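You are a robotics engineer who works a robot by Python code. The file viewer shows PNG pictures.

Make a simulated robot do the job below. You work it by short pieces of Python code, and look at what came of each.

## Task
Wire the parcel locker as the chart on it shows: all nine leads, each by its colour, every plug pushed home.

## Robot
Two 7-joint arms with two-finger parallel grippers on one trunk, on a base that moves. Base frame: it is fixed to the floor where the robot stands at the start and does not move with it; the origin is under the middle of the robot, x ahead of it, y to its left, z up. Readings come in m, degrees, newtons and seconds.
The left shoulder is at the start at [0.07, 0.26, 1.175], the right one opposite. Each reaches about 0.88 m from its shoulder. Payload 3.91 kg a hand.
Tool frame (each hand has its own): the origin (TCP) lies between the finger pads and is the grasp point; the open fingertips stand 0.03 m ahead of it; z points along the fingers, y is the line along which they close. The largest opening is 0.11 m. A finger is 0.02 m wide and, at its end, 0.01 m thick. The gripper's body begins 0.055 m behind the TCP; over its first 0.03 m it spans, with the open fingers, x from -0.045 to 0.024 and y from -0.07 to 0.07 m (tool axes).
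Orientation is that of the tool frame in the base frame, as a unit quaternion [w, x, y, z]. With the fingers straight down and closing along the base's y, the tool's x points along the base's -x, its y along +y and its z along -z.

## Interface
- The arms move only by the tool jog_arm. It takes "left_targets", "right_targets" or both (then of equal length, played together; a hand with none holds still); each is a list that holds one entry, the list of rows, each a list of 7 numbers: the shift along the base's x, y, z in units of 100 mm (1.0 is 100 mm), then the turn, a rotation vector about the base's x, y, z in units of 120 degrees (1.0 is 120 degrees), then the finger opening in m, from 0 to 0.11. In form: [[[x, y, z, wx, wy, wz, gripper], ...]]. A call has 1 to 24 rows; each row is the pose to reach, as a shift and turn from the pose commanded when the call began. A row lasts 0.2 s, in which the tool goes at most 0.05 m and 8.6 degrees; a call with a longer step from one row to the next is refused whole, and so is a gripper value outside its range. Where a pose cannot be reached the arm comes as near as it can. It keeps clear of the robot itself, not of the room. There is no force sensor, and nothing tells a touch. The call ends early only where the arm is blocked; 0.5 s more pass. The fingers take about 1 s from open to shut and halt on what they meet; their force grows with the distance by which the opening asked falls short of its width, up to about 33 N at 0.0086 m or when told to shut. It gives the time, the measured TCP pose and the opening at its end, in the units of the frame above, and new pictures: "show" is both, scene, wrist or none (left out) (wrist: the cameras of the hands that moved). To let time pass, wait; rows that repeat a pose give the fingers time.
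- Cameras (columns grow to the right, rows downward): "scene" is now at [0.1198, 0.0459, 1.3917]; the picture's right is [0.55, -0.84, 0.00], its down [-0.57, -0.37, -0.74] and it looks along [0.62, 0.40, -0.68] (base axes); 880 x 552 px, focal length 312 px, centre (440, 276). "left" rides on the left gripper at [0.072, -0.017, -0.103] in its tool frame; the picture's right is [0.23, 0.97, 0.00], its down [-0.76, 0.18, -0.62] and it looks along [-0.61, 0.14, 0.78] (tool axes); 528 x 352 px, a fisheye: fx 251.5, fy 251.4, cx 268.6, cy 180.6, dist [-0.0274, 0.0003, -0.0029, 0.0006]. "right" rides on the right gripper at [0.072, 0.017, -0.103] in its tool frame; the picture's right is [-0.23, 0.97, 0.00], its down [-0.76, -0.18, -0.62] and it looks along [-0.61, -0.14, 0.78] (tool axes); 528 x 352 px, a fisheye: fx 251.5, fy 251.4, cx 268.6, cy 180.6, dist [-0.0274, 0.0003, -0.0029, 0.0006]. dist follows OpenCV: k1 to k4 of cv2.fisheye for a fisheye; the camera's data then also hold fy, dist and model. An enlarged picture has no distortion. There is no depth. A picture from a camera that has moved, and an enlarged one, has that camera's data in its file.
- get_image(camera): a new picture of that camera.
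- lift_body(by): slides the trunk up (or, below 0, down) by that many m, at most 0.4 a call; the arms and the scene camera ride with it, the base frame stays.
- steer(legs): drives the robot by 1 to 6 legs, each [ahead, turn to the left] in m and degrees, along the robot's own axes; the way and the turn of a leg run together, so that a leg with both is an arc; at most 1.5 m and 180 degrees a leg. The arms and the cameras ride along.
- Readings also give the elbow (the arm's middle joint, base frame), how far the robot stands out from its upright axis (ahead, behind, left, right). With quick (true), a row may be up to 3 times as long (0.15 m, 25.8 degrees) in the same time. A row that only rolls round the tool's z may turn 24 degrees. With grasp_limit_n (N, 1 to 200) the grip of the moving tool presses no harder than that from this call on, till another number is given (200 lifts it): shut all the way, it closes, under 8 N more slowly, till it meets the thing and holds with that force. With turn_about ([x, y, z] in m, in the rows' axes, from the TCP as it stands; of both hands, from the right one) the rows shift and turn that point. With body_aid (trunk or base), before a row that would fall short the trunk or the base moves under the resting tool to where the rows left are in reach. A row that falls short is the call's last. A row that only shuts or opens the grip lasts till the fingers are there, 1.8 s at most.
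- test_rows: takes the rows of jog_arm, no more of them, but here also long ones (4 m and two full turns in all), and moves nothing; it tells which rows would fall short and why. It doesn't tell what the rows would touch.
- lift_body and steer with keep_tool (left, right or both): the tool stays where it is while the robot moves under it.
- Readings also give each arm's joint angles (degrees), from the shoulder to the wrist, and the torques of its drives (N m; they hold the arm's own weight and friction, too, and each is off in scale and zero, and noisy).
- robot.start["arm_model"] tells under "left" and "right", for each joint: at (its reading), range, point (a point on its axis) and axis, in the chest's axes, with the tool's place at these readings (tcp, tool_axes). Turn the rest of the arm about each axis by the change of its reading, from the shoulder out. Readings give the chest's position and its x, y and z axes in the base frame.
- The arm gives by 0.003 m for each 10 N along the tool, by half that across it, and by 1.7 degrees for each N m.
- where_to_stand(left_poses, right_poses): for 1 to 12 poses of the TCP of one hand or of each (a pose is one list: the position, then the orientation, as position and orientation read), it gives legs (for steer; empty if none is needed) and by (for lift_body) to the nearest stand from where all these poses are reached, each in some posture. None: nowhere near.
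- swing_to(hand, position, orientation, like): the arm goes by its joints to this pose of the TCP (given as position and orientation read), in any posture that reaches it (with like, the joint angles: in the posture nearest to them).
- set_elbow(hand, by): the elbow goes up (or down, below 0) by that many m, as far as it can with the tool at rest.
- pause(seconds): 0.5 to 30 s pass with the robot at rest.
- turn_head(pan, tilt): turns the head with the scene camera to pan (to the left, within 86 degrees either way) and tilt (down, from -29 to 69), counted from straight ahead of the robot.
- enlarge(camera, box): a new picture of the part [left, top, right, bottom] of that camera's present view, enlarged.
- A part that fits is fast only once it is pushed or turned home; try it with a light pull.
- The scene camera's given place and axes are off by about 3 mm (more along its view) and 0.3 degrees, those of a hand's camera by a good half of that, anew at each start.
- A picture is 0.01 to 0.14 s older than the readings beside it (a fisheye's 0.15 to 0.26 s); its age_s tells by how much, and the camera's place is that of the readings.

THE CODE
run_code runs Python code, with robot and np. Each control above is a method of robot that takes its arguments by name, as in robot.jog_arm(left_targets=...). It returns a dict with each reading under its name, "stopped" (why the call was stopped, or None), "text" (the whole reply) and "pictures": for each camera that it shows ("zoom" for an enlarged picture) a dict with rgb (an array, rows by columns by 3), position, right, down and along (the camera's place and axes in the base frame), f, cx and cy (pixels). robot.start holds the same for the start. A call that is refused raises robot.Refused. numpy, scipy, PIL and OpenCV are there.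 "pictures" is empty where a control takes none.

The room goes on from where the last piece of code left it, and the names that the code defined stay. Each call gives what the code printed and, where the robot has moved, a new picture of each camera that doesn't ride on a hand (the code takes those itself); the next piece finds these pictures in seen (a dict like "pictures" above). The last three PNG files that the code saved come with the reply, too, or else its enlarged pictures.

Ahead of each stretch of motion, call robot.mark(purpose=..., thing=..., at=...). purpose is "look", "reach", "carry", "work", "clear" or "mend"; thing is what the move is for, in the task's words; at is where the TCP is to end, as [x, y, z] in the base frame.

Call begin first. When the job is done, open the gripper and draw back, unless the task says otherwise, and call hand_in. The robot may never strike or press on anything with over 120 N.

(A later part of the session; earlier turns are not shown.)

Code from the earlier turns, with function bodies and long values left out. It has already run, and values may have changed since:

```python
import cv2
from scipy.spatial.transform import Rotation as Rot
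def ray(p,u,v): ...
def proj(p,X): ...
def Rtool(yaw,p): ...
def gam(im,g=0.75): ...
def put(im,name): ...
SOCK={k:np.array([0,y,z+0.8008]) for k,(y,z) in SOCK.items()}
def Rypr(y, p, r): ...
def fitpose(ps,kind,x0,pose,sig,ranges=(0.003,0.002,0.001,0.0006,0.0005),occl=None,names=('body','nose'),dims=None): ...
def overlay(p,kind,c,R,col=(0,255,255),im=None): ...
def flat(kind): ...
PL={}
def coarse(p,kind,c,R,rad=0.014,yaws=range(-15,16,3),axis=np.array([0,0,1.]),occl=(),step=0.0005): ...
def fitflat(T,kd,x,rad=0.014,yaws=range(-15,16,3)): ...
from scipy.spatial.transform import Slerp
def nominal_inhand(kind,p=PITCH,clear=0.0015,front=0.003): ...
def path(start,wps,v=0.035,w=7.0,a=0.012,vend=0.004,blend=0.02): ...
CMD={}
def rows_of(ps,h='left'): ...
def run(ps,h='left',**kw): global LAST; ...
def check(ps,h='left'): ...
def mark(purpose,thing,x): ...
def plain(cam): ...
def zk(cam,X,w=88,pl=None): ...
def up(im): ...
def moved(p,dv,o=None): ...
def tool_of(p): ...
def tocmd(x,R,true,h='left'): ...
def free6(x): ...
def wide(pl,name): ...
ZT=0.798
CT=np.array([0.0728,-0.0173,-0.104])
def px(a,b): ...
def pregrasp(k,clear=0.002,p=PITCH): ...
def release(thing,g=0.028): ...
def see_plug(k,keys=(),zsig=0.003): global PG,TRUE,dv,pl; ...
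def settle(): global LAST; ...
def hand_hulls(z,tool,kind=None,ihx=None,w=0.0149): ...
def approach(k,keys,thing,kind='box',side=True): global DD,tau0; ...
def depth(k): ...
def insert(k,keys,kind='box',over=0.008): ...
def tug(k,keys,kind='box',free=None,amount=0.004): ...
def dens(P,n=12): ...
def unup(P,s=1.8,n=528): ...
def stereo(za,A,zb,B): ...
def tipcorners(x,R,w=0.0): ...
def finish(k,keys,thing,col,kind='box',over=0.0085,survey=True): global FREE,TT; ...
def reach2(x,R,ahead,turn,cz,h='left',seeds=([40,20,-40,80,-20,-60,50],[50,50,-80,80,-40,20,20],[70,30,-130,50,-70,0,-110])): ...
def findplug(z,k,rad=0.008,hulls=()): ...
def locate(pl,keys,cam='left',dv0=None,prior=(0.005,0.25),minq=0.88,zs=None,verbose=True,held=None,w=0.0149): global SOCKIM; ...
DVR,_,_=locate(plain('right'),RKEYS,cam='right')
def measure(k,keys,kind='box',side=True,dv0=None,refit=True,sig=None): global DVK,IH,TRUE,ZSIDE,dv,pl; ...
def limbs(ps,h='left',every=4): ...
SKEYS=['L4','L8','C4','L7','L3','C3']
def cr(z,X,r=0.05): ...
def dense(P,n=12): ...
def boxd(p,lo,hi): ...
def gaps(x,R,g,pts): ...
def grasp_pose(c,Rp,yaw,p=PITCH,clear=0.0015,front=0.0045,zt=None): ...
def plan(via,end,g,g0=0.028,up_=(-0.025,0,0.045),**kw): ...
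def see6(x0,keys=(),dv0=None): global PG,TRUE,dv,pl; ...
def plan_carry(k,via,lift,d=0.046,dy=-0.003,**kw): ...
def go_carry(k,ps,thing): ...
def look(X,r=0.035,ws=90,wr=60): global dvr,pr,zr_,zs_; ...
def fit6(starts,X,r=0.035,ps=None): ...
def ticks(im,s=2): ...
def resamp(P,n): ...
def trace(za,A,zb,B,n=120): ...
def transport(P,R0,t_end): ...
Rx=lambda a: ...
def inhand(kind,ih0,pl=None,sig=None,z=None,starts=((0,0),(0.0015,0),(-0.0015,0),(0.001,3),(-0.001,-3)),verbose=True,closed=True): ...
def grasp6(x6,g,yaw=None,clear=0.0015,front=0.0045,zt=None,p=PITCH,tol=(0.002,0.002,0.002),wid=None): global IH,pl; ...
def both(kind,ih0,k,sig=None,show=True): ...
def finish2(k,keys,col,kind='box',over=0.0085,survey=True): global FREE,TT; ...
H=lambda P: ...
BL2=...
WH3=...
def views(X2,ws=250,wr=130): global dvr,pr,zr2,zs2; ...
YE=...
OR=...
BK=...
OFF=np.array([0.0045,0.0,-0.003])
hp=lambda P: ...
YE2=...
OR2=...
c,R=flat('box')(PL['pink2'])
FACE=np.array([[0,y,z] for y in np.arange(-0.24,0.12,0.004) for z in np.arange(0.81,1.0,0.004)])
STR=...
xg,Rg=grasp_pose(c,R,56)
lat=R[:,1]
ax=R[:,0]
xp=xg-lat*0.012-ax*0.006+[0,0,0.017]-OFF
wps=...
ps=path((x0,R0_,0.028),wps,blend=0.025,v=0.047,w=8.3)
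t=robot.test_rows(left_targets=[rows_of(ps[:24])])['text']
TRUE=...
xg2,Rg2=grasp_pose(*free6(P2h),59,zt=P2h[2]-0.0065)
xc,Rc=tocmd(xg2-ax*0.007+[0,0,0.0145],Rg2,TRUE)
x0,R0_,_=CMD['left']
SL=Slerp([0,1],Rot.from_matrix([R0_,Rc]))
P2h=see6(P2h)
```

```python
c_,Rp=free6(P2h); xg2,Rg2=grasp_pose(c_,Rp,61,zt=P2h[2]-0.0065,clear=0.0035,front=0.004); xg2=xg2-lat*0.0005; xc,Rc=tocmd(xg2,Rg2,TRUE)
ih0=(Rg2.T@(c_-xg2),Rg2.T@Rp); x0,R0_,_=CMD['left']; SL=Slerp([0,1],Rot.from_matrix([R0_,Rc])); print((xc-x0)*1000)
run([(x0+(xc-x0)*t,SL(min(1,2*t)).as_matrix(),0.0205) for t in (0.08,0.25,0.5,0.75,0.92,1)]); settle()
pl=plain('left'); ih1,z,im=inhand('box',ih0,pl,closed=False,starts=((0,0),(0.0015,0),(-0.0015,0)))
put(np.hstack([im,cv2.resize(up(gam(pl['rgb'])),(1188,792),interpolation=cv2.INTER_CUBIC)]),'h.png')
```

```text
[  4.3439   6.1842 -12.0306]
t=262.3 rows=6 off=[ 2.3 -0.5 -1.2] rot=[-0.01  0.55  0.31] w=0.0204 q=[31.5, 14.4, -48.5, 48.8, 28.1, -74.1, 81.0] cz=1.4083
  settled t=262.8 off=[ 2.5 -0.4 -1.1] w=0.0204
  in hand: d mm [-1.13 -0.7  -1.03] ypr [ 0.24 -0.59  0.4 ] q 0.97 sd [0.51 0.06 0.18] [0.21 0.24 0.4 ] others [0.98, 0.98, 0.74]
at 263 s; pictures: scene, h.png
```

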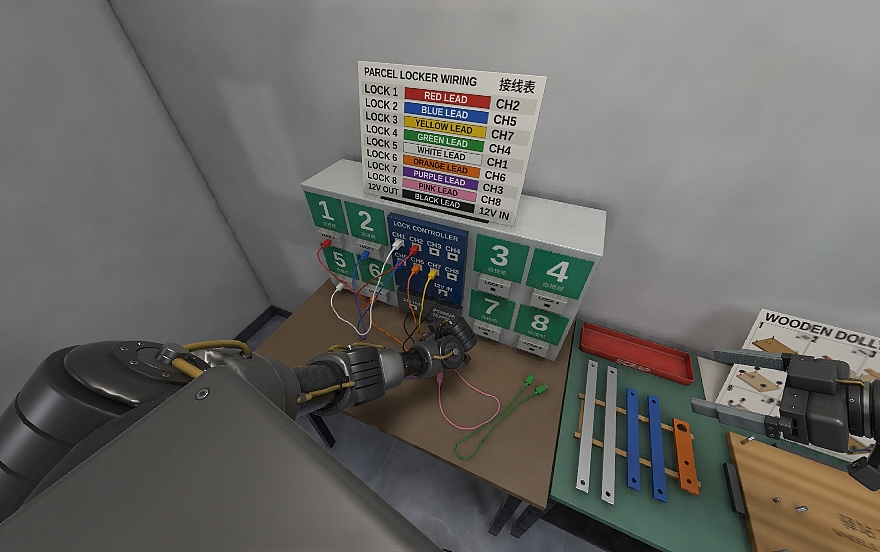

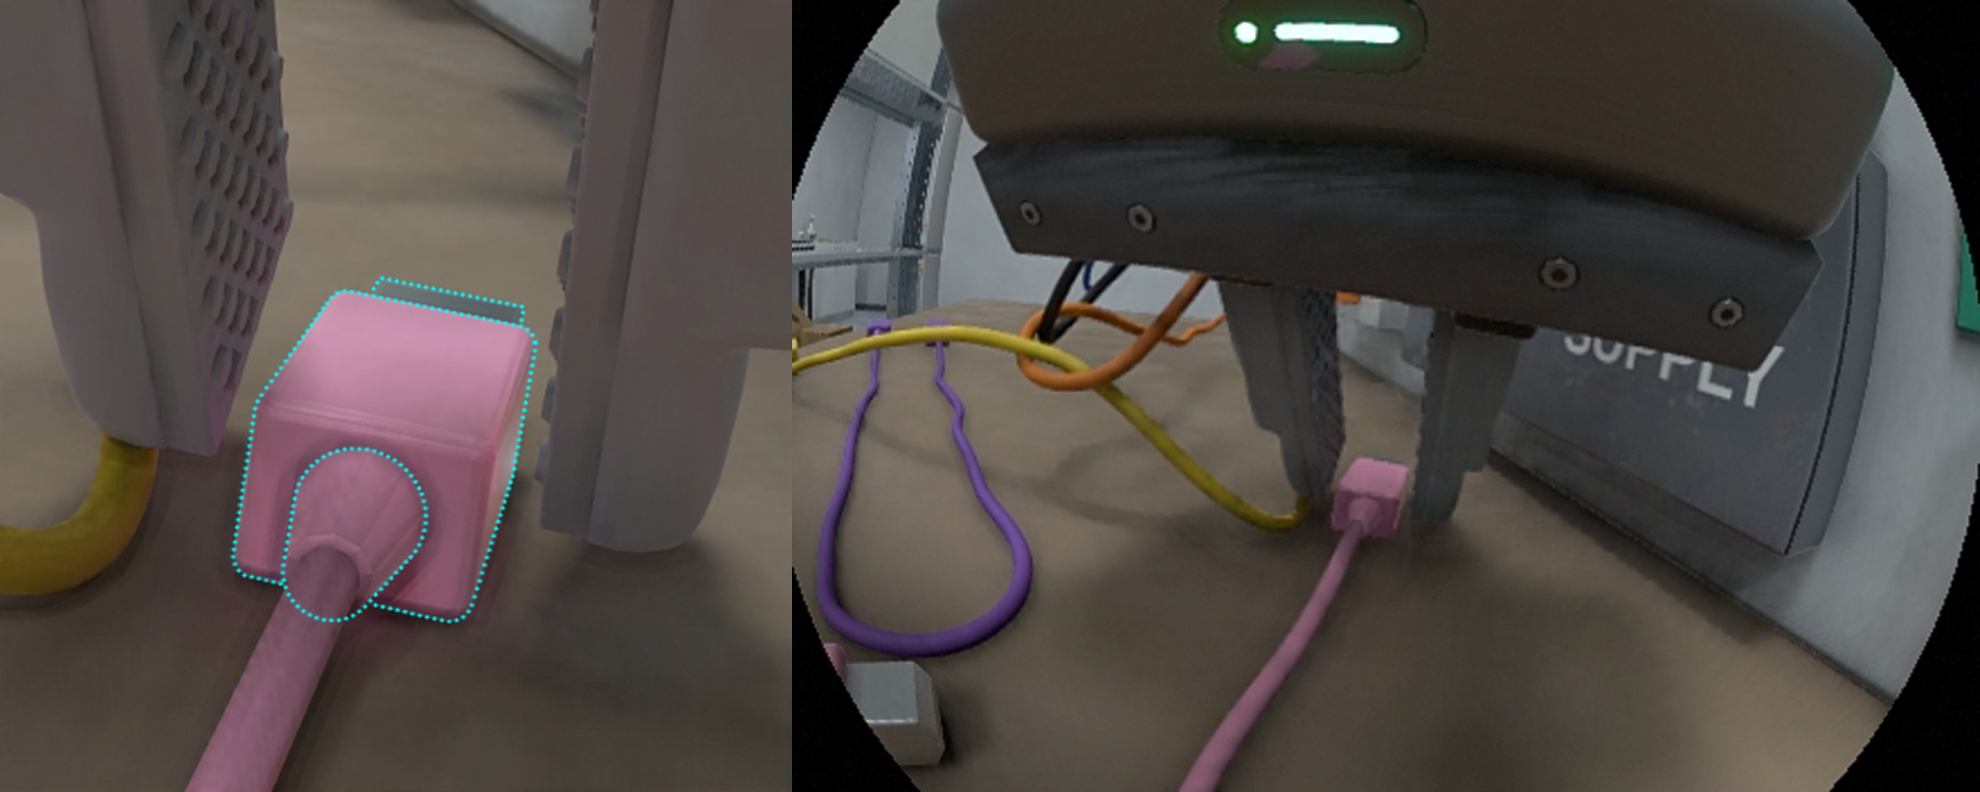

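```python
x0,R0_,_=CMD['left']; dd=-ax*0.0015+[0,0,-0.0008]; run([(x0+dd,R0_,0.0205),(x0+dd,R0_,0.0)]); settle()
c_=ih1[0]-R0_.T@dd; c_[1]=-0.0003; Rt=Rtool(0,42)
pl=plain('left'); IH,z,im2=inhand('box',(c_,Rt.T@Rypr(0,-0.5,0)),pl,sig=(0.0008,0.0008,0.002,0.4,2,0.4),starts=((0,0),(0.001,0),(-0.001,0))); put(im2,'h.png'); print((Rt@(IH[0]-nominal_inhand('box',front=0.0045)[0])*1000).round(1))
ps=plan_carry('L8',[((-0.115,-0.20,0.885),35,42)],-ax*0.035+[0,0,0.03])
for x,R_,g in ps: print(x,gaps(x+OFF,R_,0.015,STR)['finger'],min(gaps(x+OFF,R_,0.015,np.array([[0,y,z] for y in np.arange(-0.42,0.12,0.004) for z in np.arange(0.81,1.1,0.004)])).values()))
```

```text
t=263.4 rows=2 off=[ 2.6 -1.2  0.4] rot=[-0.02  0.42  0.16] w=0.0151 q=[31.5, 14.2, -48.6, 48.6, 28.1, -74.0, 81.1] cz=1.4083
  settled t=263.9 off=[ 2.7 -1.3  0.4] w=0.015
  in hand: d mm [ 0.04 -0.13  0.18] ypr [ 0.16  0.2  -0.16] q 0.95 sd [0.49 0.11 0.16] [0.23 0.24 0.32] others [0.92, 0.92, 0.92]
[-0.1 -0.4 -2.1]
rows 13 max err 0.0001 min margin 28 end q [ 37.   9. -71.  66.   8. -62.  71.]
every row is in reach
shoulder [-0.6  -0.08  1.41] elbow end [-0.36 -0.08  1.11] max x -0.36 wrist end [-0.21 -0.34  1.02] max x -0.14
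[-0.0727 -0.0488  0.839 ] 0 20
[-0.0798 -0.0621  0.8515] 5 27
[-0.0892 -0.087   0.8651] 18 38
[-0.0978 -0.1238  0.8721] 49 51
[-0.1062 -0.161   0.8784] 84 65
[-0.1125 -0.1973  0.8837] 120 72
[-0.1082 -0.2288  0.8839] 152 69
[-0.1011 -0.259   0.8827] 184 63
[-0.0944 -0.2874  0.8816] 215 58
[-0.0892 -0.3094  0.8808] 238 55
[-0.0855 -0.3252  0.8802] 255 52
[-0.0833 -0.3345  0.8798] 265 51
[-0.0826 -0.3375  0.8797] 268 50
at 264 s; pictures: scene, h.png
```

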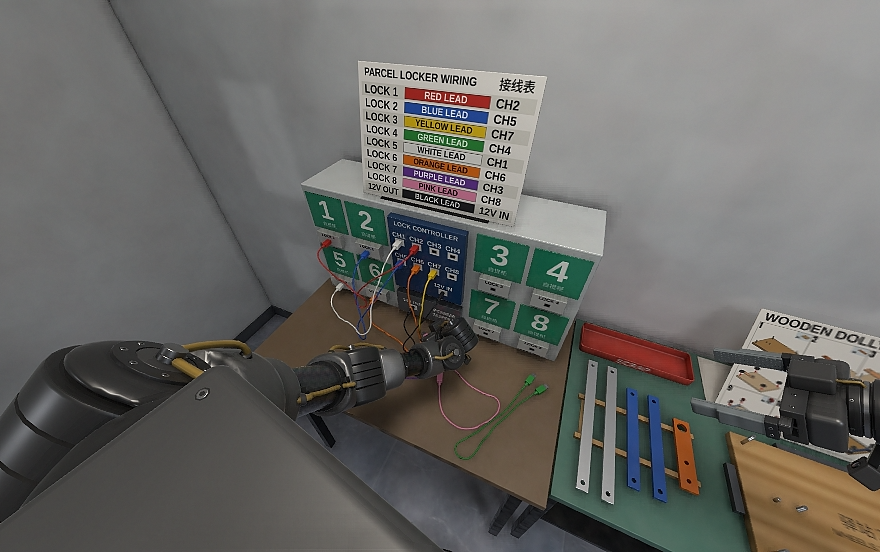

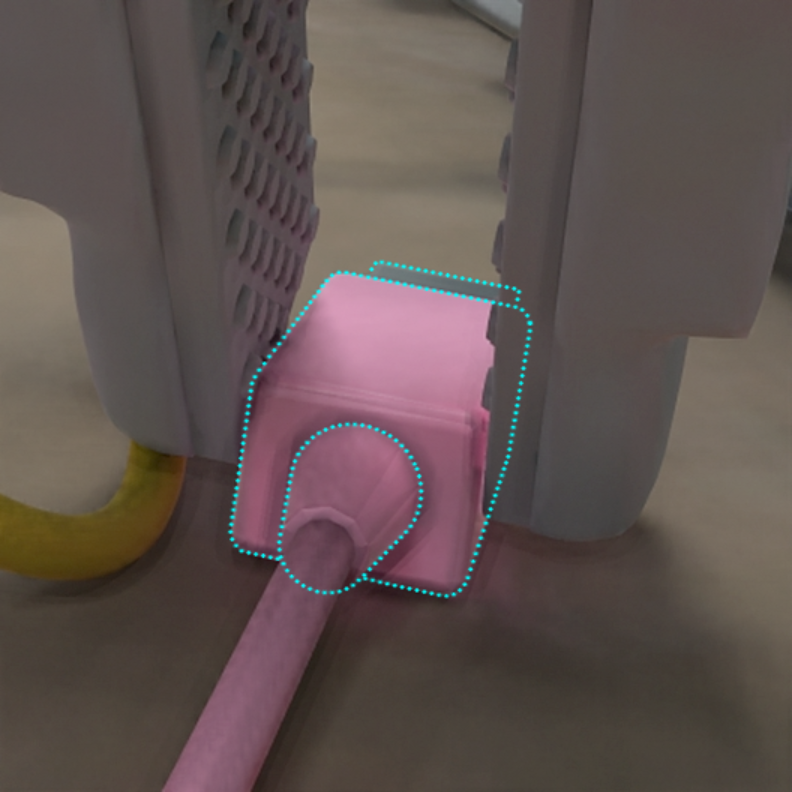

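```python
ps=plan_carry('L8',[((-0.10,-0.215,0.925),28,44),((-0.095,-0.325,0.91),5,42)],-ax*0.03-lat*0.004+[0,0,0.035],blend=0.025)
FACE=np.array([[0,y,z] for y in np.arange(-0.42,0.12,0.004) for z in np.arange(0.81,1.17,0.004)])
cl=min(min(gaps(x+OFF,R_,0.015,FACE).values()) for x,R_,g in ps); print(cl)
if cl>12:
    go_carry('L8',ps,'pink lead'); pl=plain('left'); print({k:proj(pl,SOCK[k]).round().tolist() for k in SOCK})
    RKEYS=['L4','L3','L7','C4','C8']
    IH2=measure('L8',['L8','L7','OUT']); IH3=both('box',IH2,'L8')
```

```text
rows 13 max err 0.0 min margin 27 end q [ 37.   9. -71.  66.   8. -62.  71.]
every row is in reach
shoulder [-0.6  -0.08  1.41] elbow end [-0.36 -0.08  1.11] max x -0.36 wrist end [-0.21 -0.34  1.02] max x -0.13
19
t=266.9 rows=13 off=[ 4.9 -3.  -1.9] rot=[ 0.44 -0.01  0.19] w=0.015 q=[35.3, 7.2, -67.5, 64.5, 12.1, -61.1, 64.3] cz=1.4086
  settled t=267.4 off=[ 4.8 -2.9 -1.9] w=0.015
{'OUT': [500.0, 215.0], 'IN': [461.0, 291.0], 'C1': [476.0, 358.0], 'L1': [529.0, 298.0], 'C2': [461.0, 366.0], 'L2': [511.0, 309.0], 'C3': [442.0, 376.0], 'L3': [366.0, 361.0], 'C4': [419.0, 386.0], 'L4': [230.0, 366.0], 'C5': [488.0, 323.0], 'L5': [540.0, 220.0], 'C6': [475.0, 329.0], 'L6': [525.0, 216.0], 'C7': [457.0, 337.0], 'L7': [397.0, 184.0], 'C8': [436.0, 344.0], 'L8': [260.0, 156.0]}
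  in hand: d mm [ 0.11  0.04 -0.01] ypr [ 0.16 -0.07 -0.07] q 0.97 sd [0.27 0.09 0.1 ] [0.2  0.21 0.26] others [0.93]
  loc mm [ 2.09 -0.47 -2.26] deg [-0.03  0.02 -0.03] sd [0.73 0.47 0.87] [0.07 0.25 0.14]
  res {'L8': [-0.0, -0.0, 0.99], 'L7': [0.0, 0.02, 0.99], 'OUT': [0.05, -0.03, 1.0]}
true-cmd [ 7.16 -0.27 -4.81] [ 0.32 -0.01  0.04]
PLUG - SOCKET mm [-43.23  -3.07  -1.82] ypr [ 0.2  -0.06  0.26] torques [20.77, -2.13, 3.48, 8.03, 0.79, 0.27, -0.04]
  starts [(0.87, 0.4), (0.87, 0.4), (0.87, 0.4)]
  both: d mm [0.37 0.09 0.01] [ 0.08  0.59 -0.09] sd [0.15 0.1  0.08] PLUG - SOCKET mm [-42.86  -2.98  -1.8 ] ypr [0.28 0.53 0.17]
at 267 s; pictures: scene, a.png, m.png
```

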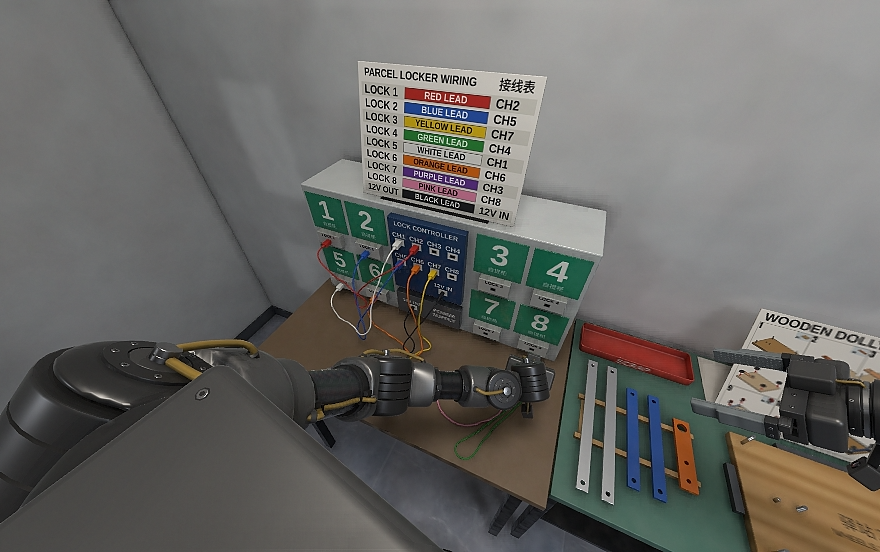

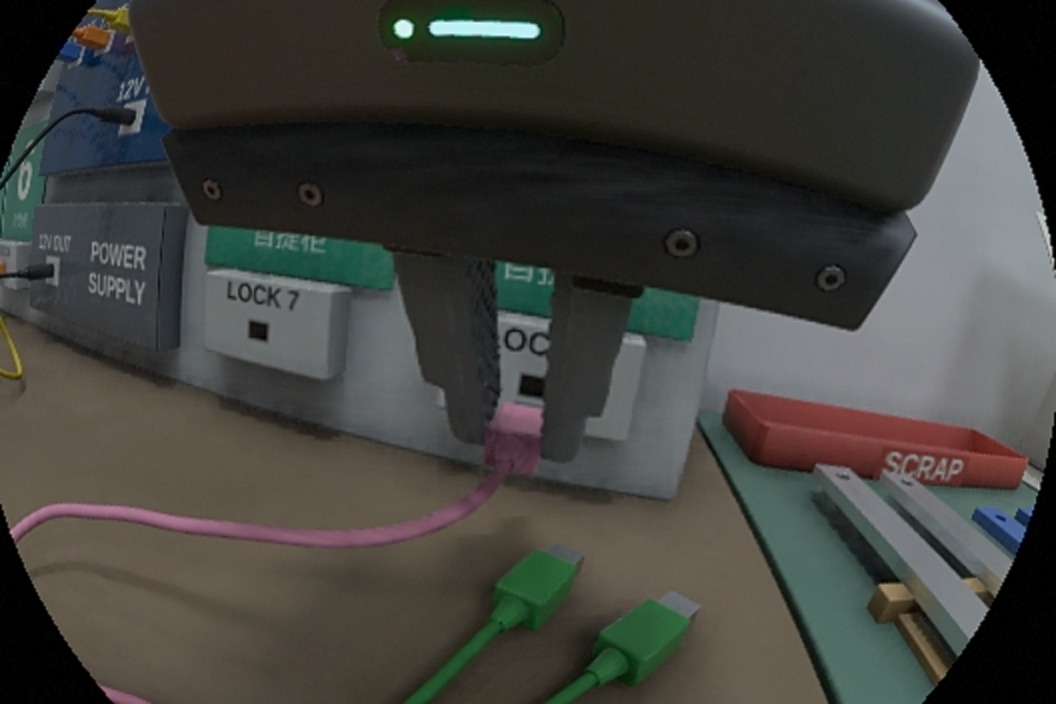

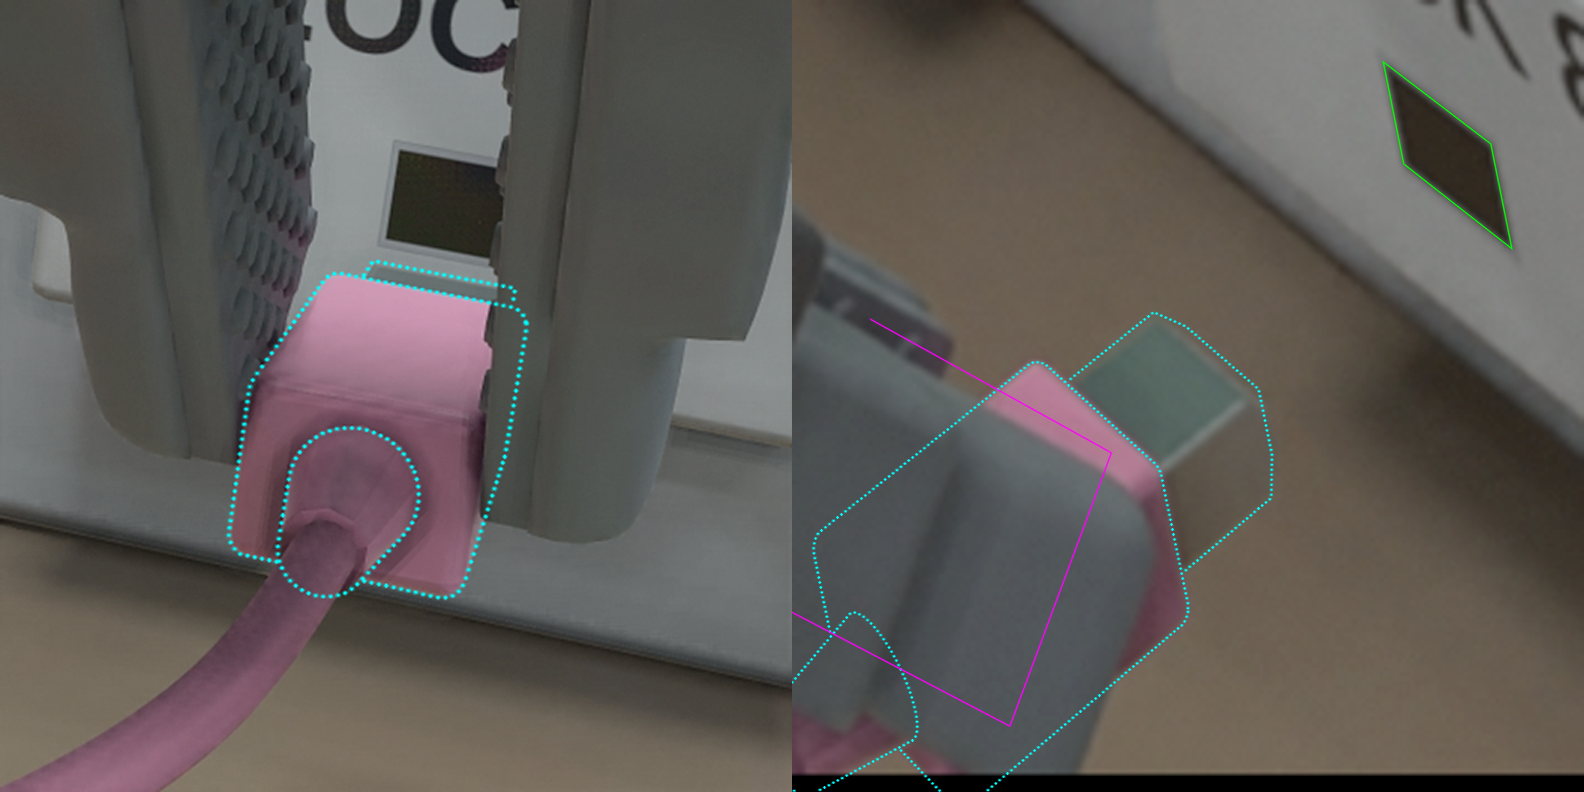

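```python
import inspect
IH=IH3
ok=finish('L8',['L7','OUT'],'pink lead','pink'); print(ok)
```

```text
t=268.5 rows=4 off=[ 3.1  0.3 -0.5] rot=[ 0.44 -0.02  0.38] w=0.015 q=[36.9, 5.8, -63.2, 59.4, 8.2, -57.8, 63.7] cz=1.4086
  settled t=269.0 off=[ 3.   0.1 -0.4] w=0.015
  loc mm [ 1.42  0.68 -2.4 ] deg [0.03 0.02 0.03] sd [1.47 0.75 0.9 ] [0.12 0.23 0.16]
  res {'L7': [-0.0, 0.0, 0.99], 'OUT': [0.17, -0.04, 0.97]}
true-cmd [ 6.01  0.46 -4.09] [ 0.31 -0.    0.27]
PLUG - SOCKET mm [-17.15   0.86   0.72] ypr [ 0.24 -0.01 -0.01] torques [22.04, -2.22, 3.12, 8.24, 0.8, 0.29, -0.07]
  socket seen at [ 0.   -0.54 -0.16] match 0.97
t=271.2 rows=9 off=[-6.6 -0.2 -0.3] rot=[0.65 0.63 0.18] w=0.015 q=[38.8, 3.6, -60.5, 53.0, 5.1, -54.5, 63.1] cz=1.4083
  settled t=271.7 off=[-6.5 -0.2 -0.2] w=0.015
push N [16.2 -4.2 -1.9]
  loc mm [ 1.63 -0.15 -2.62] deg [-0.01  0.02  0.03] sd [1.51 1.52 1.  ] [0.24 0.24 0.23]
  res {'L7': [-0.0, 0.0, 0.99]}
true-cmd [-1.37  1.12 -3.73] [0.59 0.68 0.14]
PLUG - SOCKET mm [ 0.8   0.17 -0.18] ypr [-0.13 -0.68  0.28] torques [32.87, -0.5, 4.77, 8.95, 2.1, 2.1, -0.09]
t=272.6 rows=3 off=[ 4.5 -1.  -2.1] rot=[ 0.32 -0.22  0.21] w=0.015 q=[38.2, 4.3, -61.7, 54.9, 7.0, -54.9, 62.9] cz=1.4086
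  settled t=273.1 off=[ 4.4 -1.  -2.1] w=0.015
push N [-3.8 -0.4  0.5]
  loc mm [ 1.22  0.08 -3.17] deg [-0.03  0.05  0.06] sd [1.52 1.52 0.99] [0.24 0.24 0.23]
  res {'L7': [-0.0, 0.0, 0.99]}
true-cmd [ 8.93  0.54 -3.87] [ 0.21 -0.24  0.19]
PLUG - SOCKET mm [ 0.14 -0.56  0.2 ] ypr [-0.08  0.24 -0.1 ] torques [20.64, -3.9, 2.14, 8.57, 0.37, 0.1, -0.08]
moved in the pull mm -0.66
True
at 273 s; pictures: scene, n.png, m.png, top.png
```

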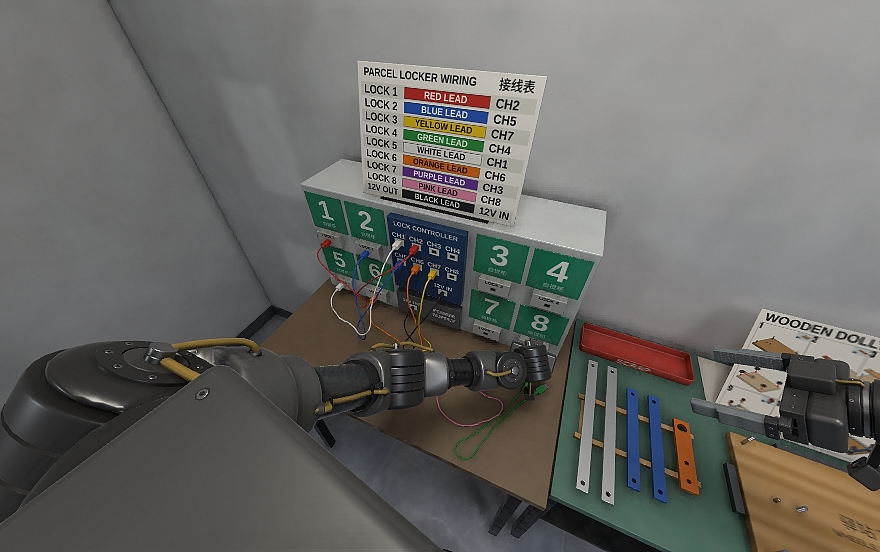

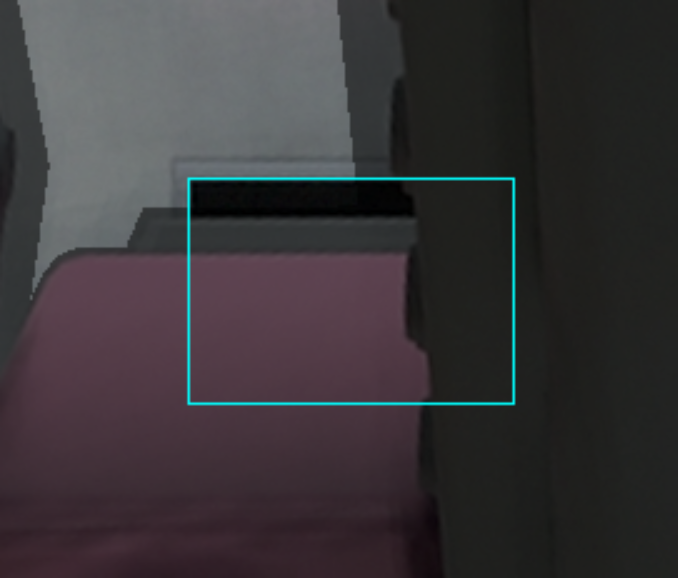

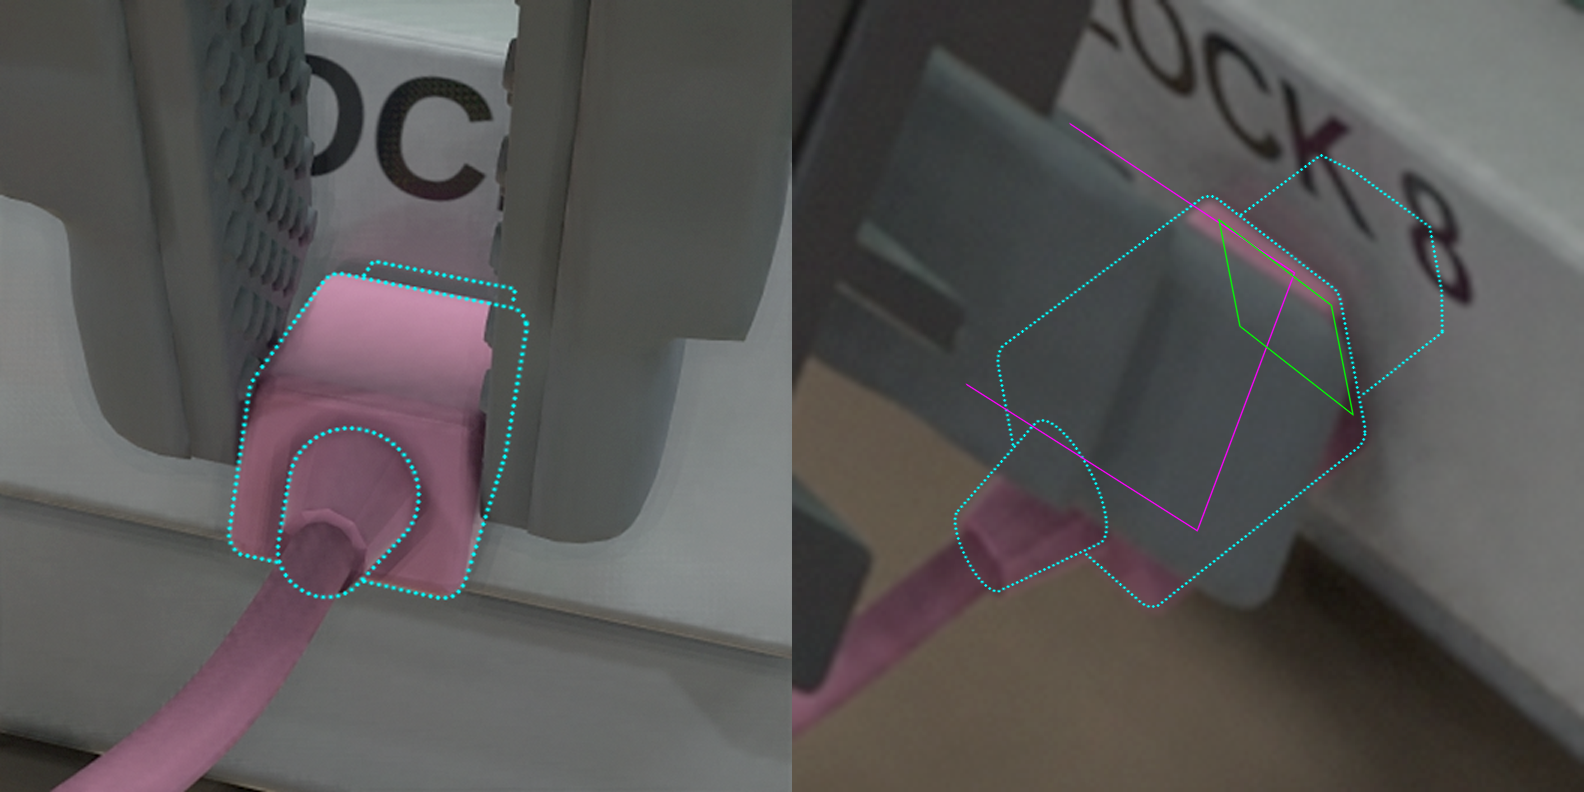

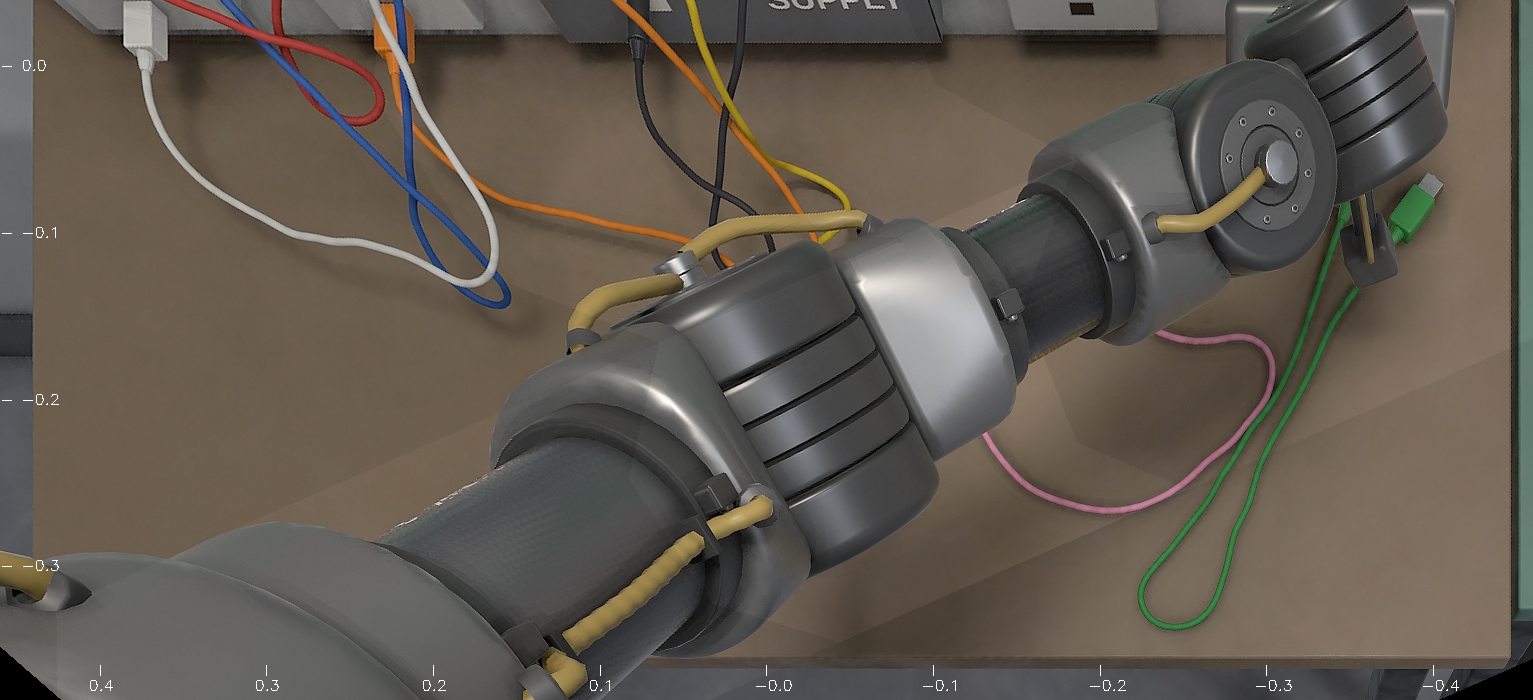

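```python
SKEYS=[k for k in SKEYS if k!='L8']
pr=plain('right'); dvr,_,_=locate(pr,RKEYS,cam='right',verbose=False,dv0=DVR); print(dvr)
wide(pr,'a.png')
X=np.array([-0.17,-0.13,0.805])
z=moved(zk('right',X,150,pr),dvr); put(ticks(gam(z['rgb'])),'r2.png')
print(PL)
```

```text
[ 0.0008  0.0003 -0.0003  0.0027  0.0005 -0.0006]
{'white1': array([ -0.0308,   0.2851, -13.9834]), 'white2': array([ -0.0366,   0.2454, -15.0988]), 'blue1': array([ -0.1439,   0.0966, -94.241 ]), 'blue2': array([ -0.184 ,   0.0998, -94.1594]), 'purple1': array([ -0.2722,   0.1838, 118.0553]), 'purple2': array([ -0.3079,   0.1657, 118.5476]), 'pink1': array([-0.0854,  0.0061, 62.5076]), 'pink2': array([-0.05  , -0.0125, 61.2148]), 'red1': array([ -0.0345,  -0.0877, -17.5655]), 'red2': array([-0.0269, -0.1179, -5.3655]), 'orange1': array([ -0.0829,  -0.2263, -30.0276]), 'orange2': array([ -0.1216,  -0.2677, -38.    ]), 'green1': array([ -0.059,  -0.357, -21.444]), 'green2': array([ -0.0764,  -0.3941, -21.2991]), 'yellow1': array([  -0.2492,   -0.2955, -112.6961]), 'yellow2': array([  -0.2796,   -0.2739, -108.979 ]), 'black1': array([  -0.2741,   -0.1797, -119.8   ]), 'black2': array([  -0.3034,   -0.157 , -123.8   ])}
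at 273 s; pictures: a.png, r2.png
```

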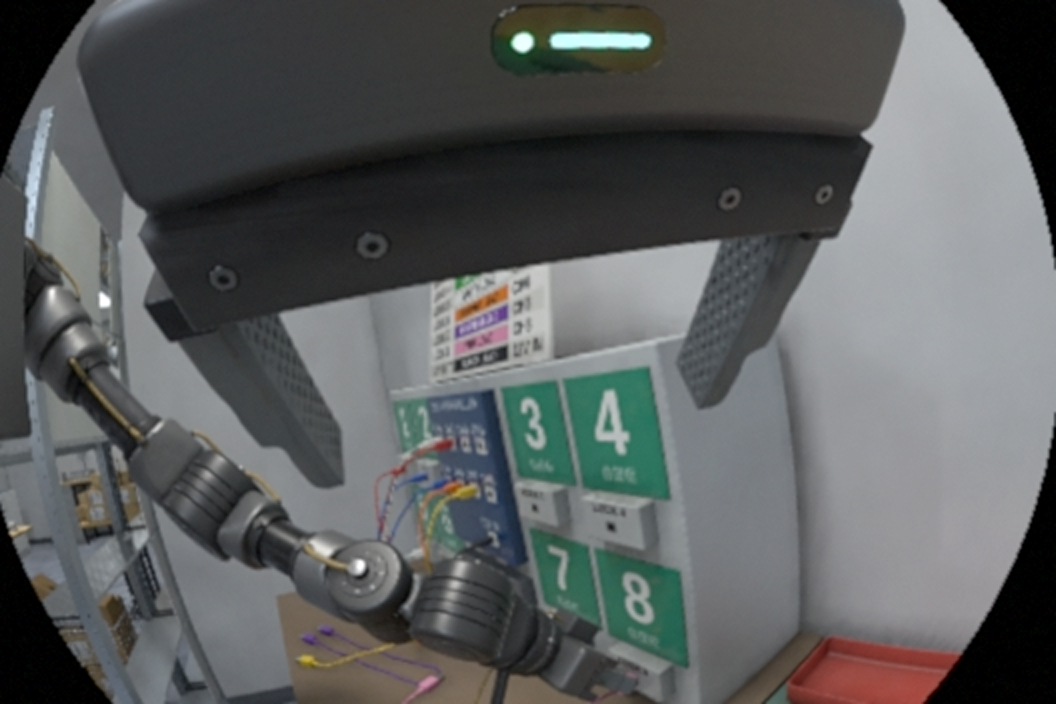

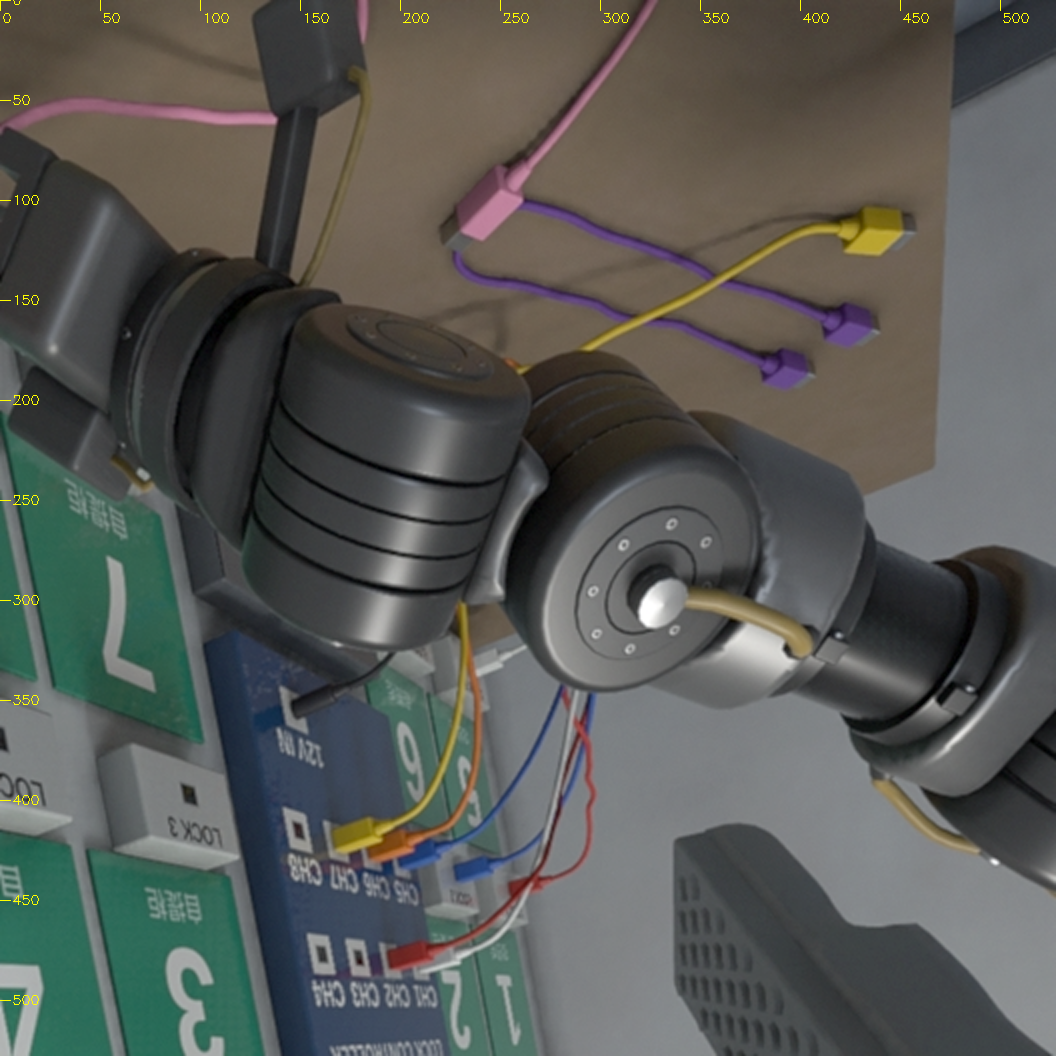

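```python
def onz(z,u,v,h):
    o,d=ray(z,u,v); return o+d*(h-o[2])/d[2]
a=onz(z,255,92,ZT+0.0065); b=onz(z,226,118,ZT+0.0065); print(a,b)
d=b-a; x0=np.array([*(a+d*0.68)[:2],np.degrees(np.arctan2(d[1],d[0]))]); print(x0)
zz=moved(zk('right',np.r_[x0[:2],ZT+0.006],60,pr),dvr)
x,q,im=fitflat([zz],'box',x0,0.012); print(x,q)
c,R=flat('box')(x)
x6,q6,sd=fitpose([zz],'box',[*c,x[2],0,0],free6,[0.01,0.01,0.003,10,10,15],ranges=(0.002,0.001,0.0006,0.0005),names=('body',)); print(x6,q6,sd)
put(np.hstack([cv2.resize(up(overlay(zz,'box',*flat('box')(x))),(792,792)),cv2.resize(up(overlay(zz,'box',*free6(x6))),(792,792))]),'f.png')
for u,v in [(229,126),(233,137),(245,141),(300,150),(262,103),(300,117)]: print(onz(z,u,v,ZT+0.002).round(4))
```

```text
[-0.1757 -0.1088  0.8045] [-0.1439 -0.0978  0.8045]
[-0.1541 -0.1014 19.0303]
[-0.1527 -0.0995 23.4553] 0.918918918918919
[-0.1523 -0.0977  0.8035 23.3667  0.5112 -2.3398] 1.0 [0.0007 0.0031 0.002  1.7019 1.3474 1.8653]
[-0.1411 -0.0784  0.8   ]
[-0.139  -0.0601  0.8   ]
[-0.1467 -0.0445  0.8   ]
[-0.1889  0.0169  0.8   ]
[-0.1758 -0.0835  0.8   ]
[-0.2006 -0.0352  0.8   ]
at 273 s; pictures: f.png
```

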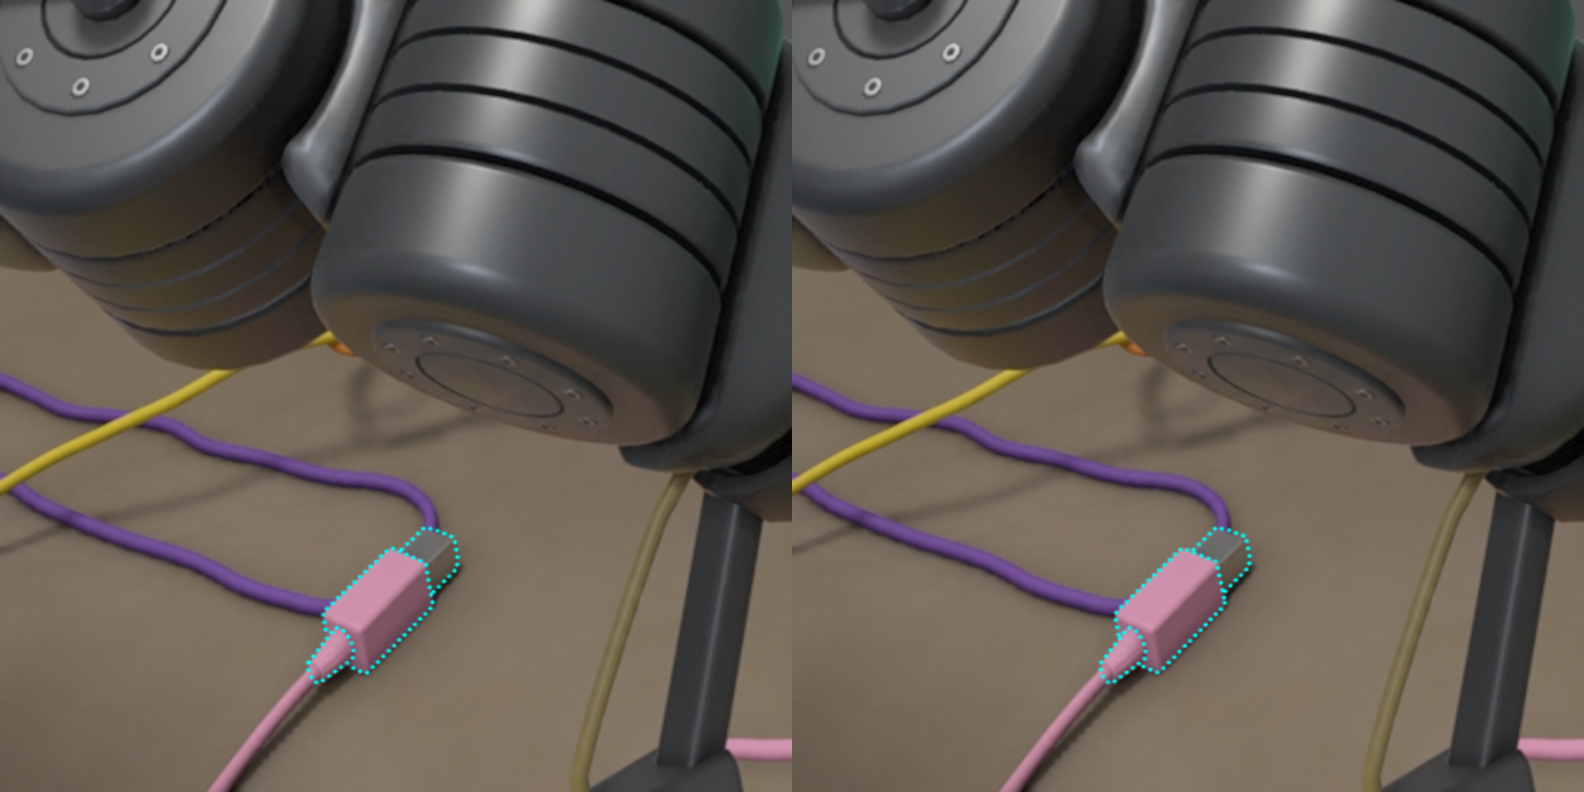

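```python
PL['pink1']=np.array([-0.1526,-0.0990,23.4])
xp,Rp,xg=pregrasp('pink1',clear=0.003); print(xp,xg,CMD['left'][0])
ps=plan([((-0.15,-0.235,0.925),8)],(xp,Rp),0.023)
pts=np.vstack([YE2,OR2,BK])
for x,R,g in ps: print(x.round(3),round(g,3),gaps(x,R,g,pts),'cam z',(x+R@CT)[2].round(3))
```

```text
[-0.1937 -0.1148  0.8574] [-0.1806 -0.1111  0.83  ] [-0.0412 -0.3356  0.8809]
rows 13 max err 0.0001 min margin 30 end q [ 31.  36. -88.  95.  29. -79.  88.]
every row is in reach
shoulder [-0.6  -0.07  1.41] elbow end [-0.4   0.09  1.13] max x -0.35 wrist end [-0.31 -0.17  1.  ] max x -0.17
[-0.045 -0.336  0.888] 0.028 {'finger': 257, 'rail': 225, 'body': 245, 'cam': 298} cam z 0.917
[-0.054 -0.335  0.903] 0.028 {'finger': 257, 'rail': 226, 'body': 247, 'cam': 301} cam z 0.932
[-0.069 -0.329  0.922] 0.028 {'finger': 251, 'rail': 223, 'body': 246, 'cam': 303} cam z 0.951
[-0.091 -0.305  0.926] 0.026 {'finger': 230, 'rail': 204, 'body': 233, 'cam': 294} cam z 0.955
[-0.114 -0.278  0.925] 0.025 {'finger': 207, 'rail': 185, 'body': 220, 'cam': 285} cam z 0.954
[-0.137 -0.25   0.925] 0.024 {'finger': 186, 'rail': 172, 'body': 211, 'cam': 279} cam z 0.953
[-0.154 -0.222  0.917] 0.023 {'finger': 162, 'rail': 159, 'body': 200, 'cam': 266} cam z 0.946
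[-0.166 -0.192  0.901] 0.023 {'finger': 131, 'rail': 144, 'body': 185, 'cam': 246} cam z 0.929
[-0.176 -0.164  0.885] 0.023 {'finger': 101, 'rail': 132, 'body': 171, 'cam': 224} cam z 0.914
[-0.184 -0.142  0.873] 0.023 {'finger': 80, 'rail': 127, 'body': 161, 'cam': 207} cam z 0.902
[-0.189 -0.127  0.864] 0.023 {'finger': 67, 'rail': 114, 'body': 147, 'cam': 196} cam z 0.893
[-0.193 -0.118  0.859] 0.023 {'finger': 60, 'rail': 106, 'body': 138, 'cam': 189} cam z 0.888
[-0.194 -0.115  0.857] 0.023 {'finger': 58, 'rail': 103, 'body': 136, 'cam': 187} cam z 0.886
at 273 s; pictures: scene
```

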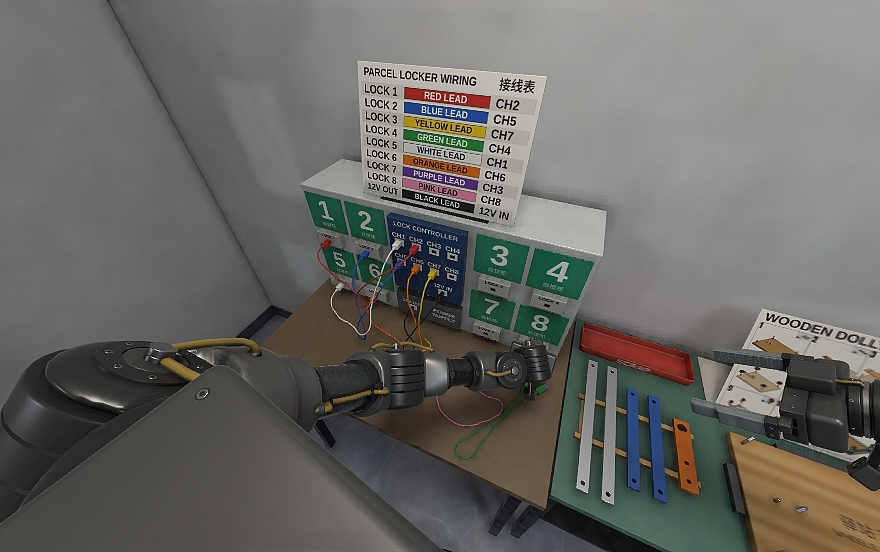

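```python
release('pink lead')
mark('reach','pink lead',xg); run(ps); settle()
z=see_plug('pink1')
```

```text
t=274.0 rows=1 off=[ 2.8 -1.  -2.2] rot=[0.21 0.16 0.28] w=0.0277 q=[37.9, 4.4, -61.2, 55.3, 6.5, -55.1, 63.0] cz=1.4083
t=276.9 rows=13 off=[ 2.3 -0.1 -1. ] rot=[0.14 0.18 0.34] w=0.0234 q=[28.1, 34.8, -84.3, 93.6, 34.0, -77.9, 80.3] cz=1.4079
  settled t=277.4 off=[ 2.2  0.2 -0.7] w=0.0234
pink1 [-0.1535 -0.0985  0.8064 23.868 ] q 0.87 sd [0.0003 0.0001 0.0002] scene [-0.1526 -0.099  23.4   ] | free [-0.1534 -0.0984  0.8064 23.8122  0.2887 -0.1559] 1.0
at 277 s; pictures: scene, g.png
```

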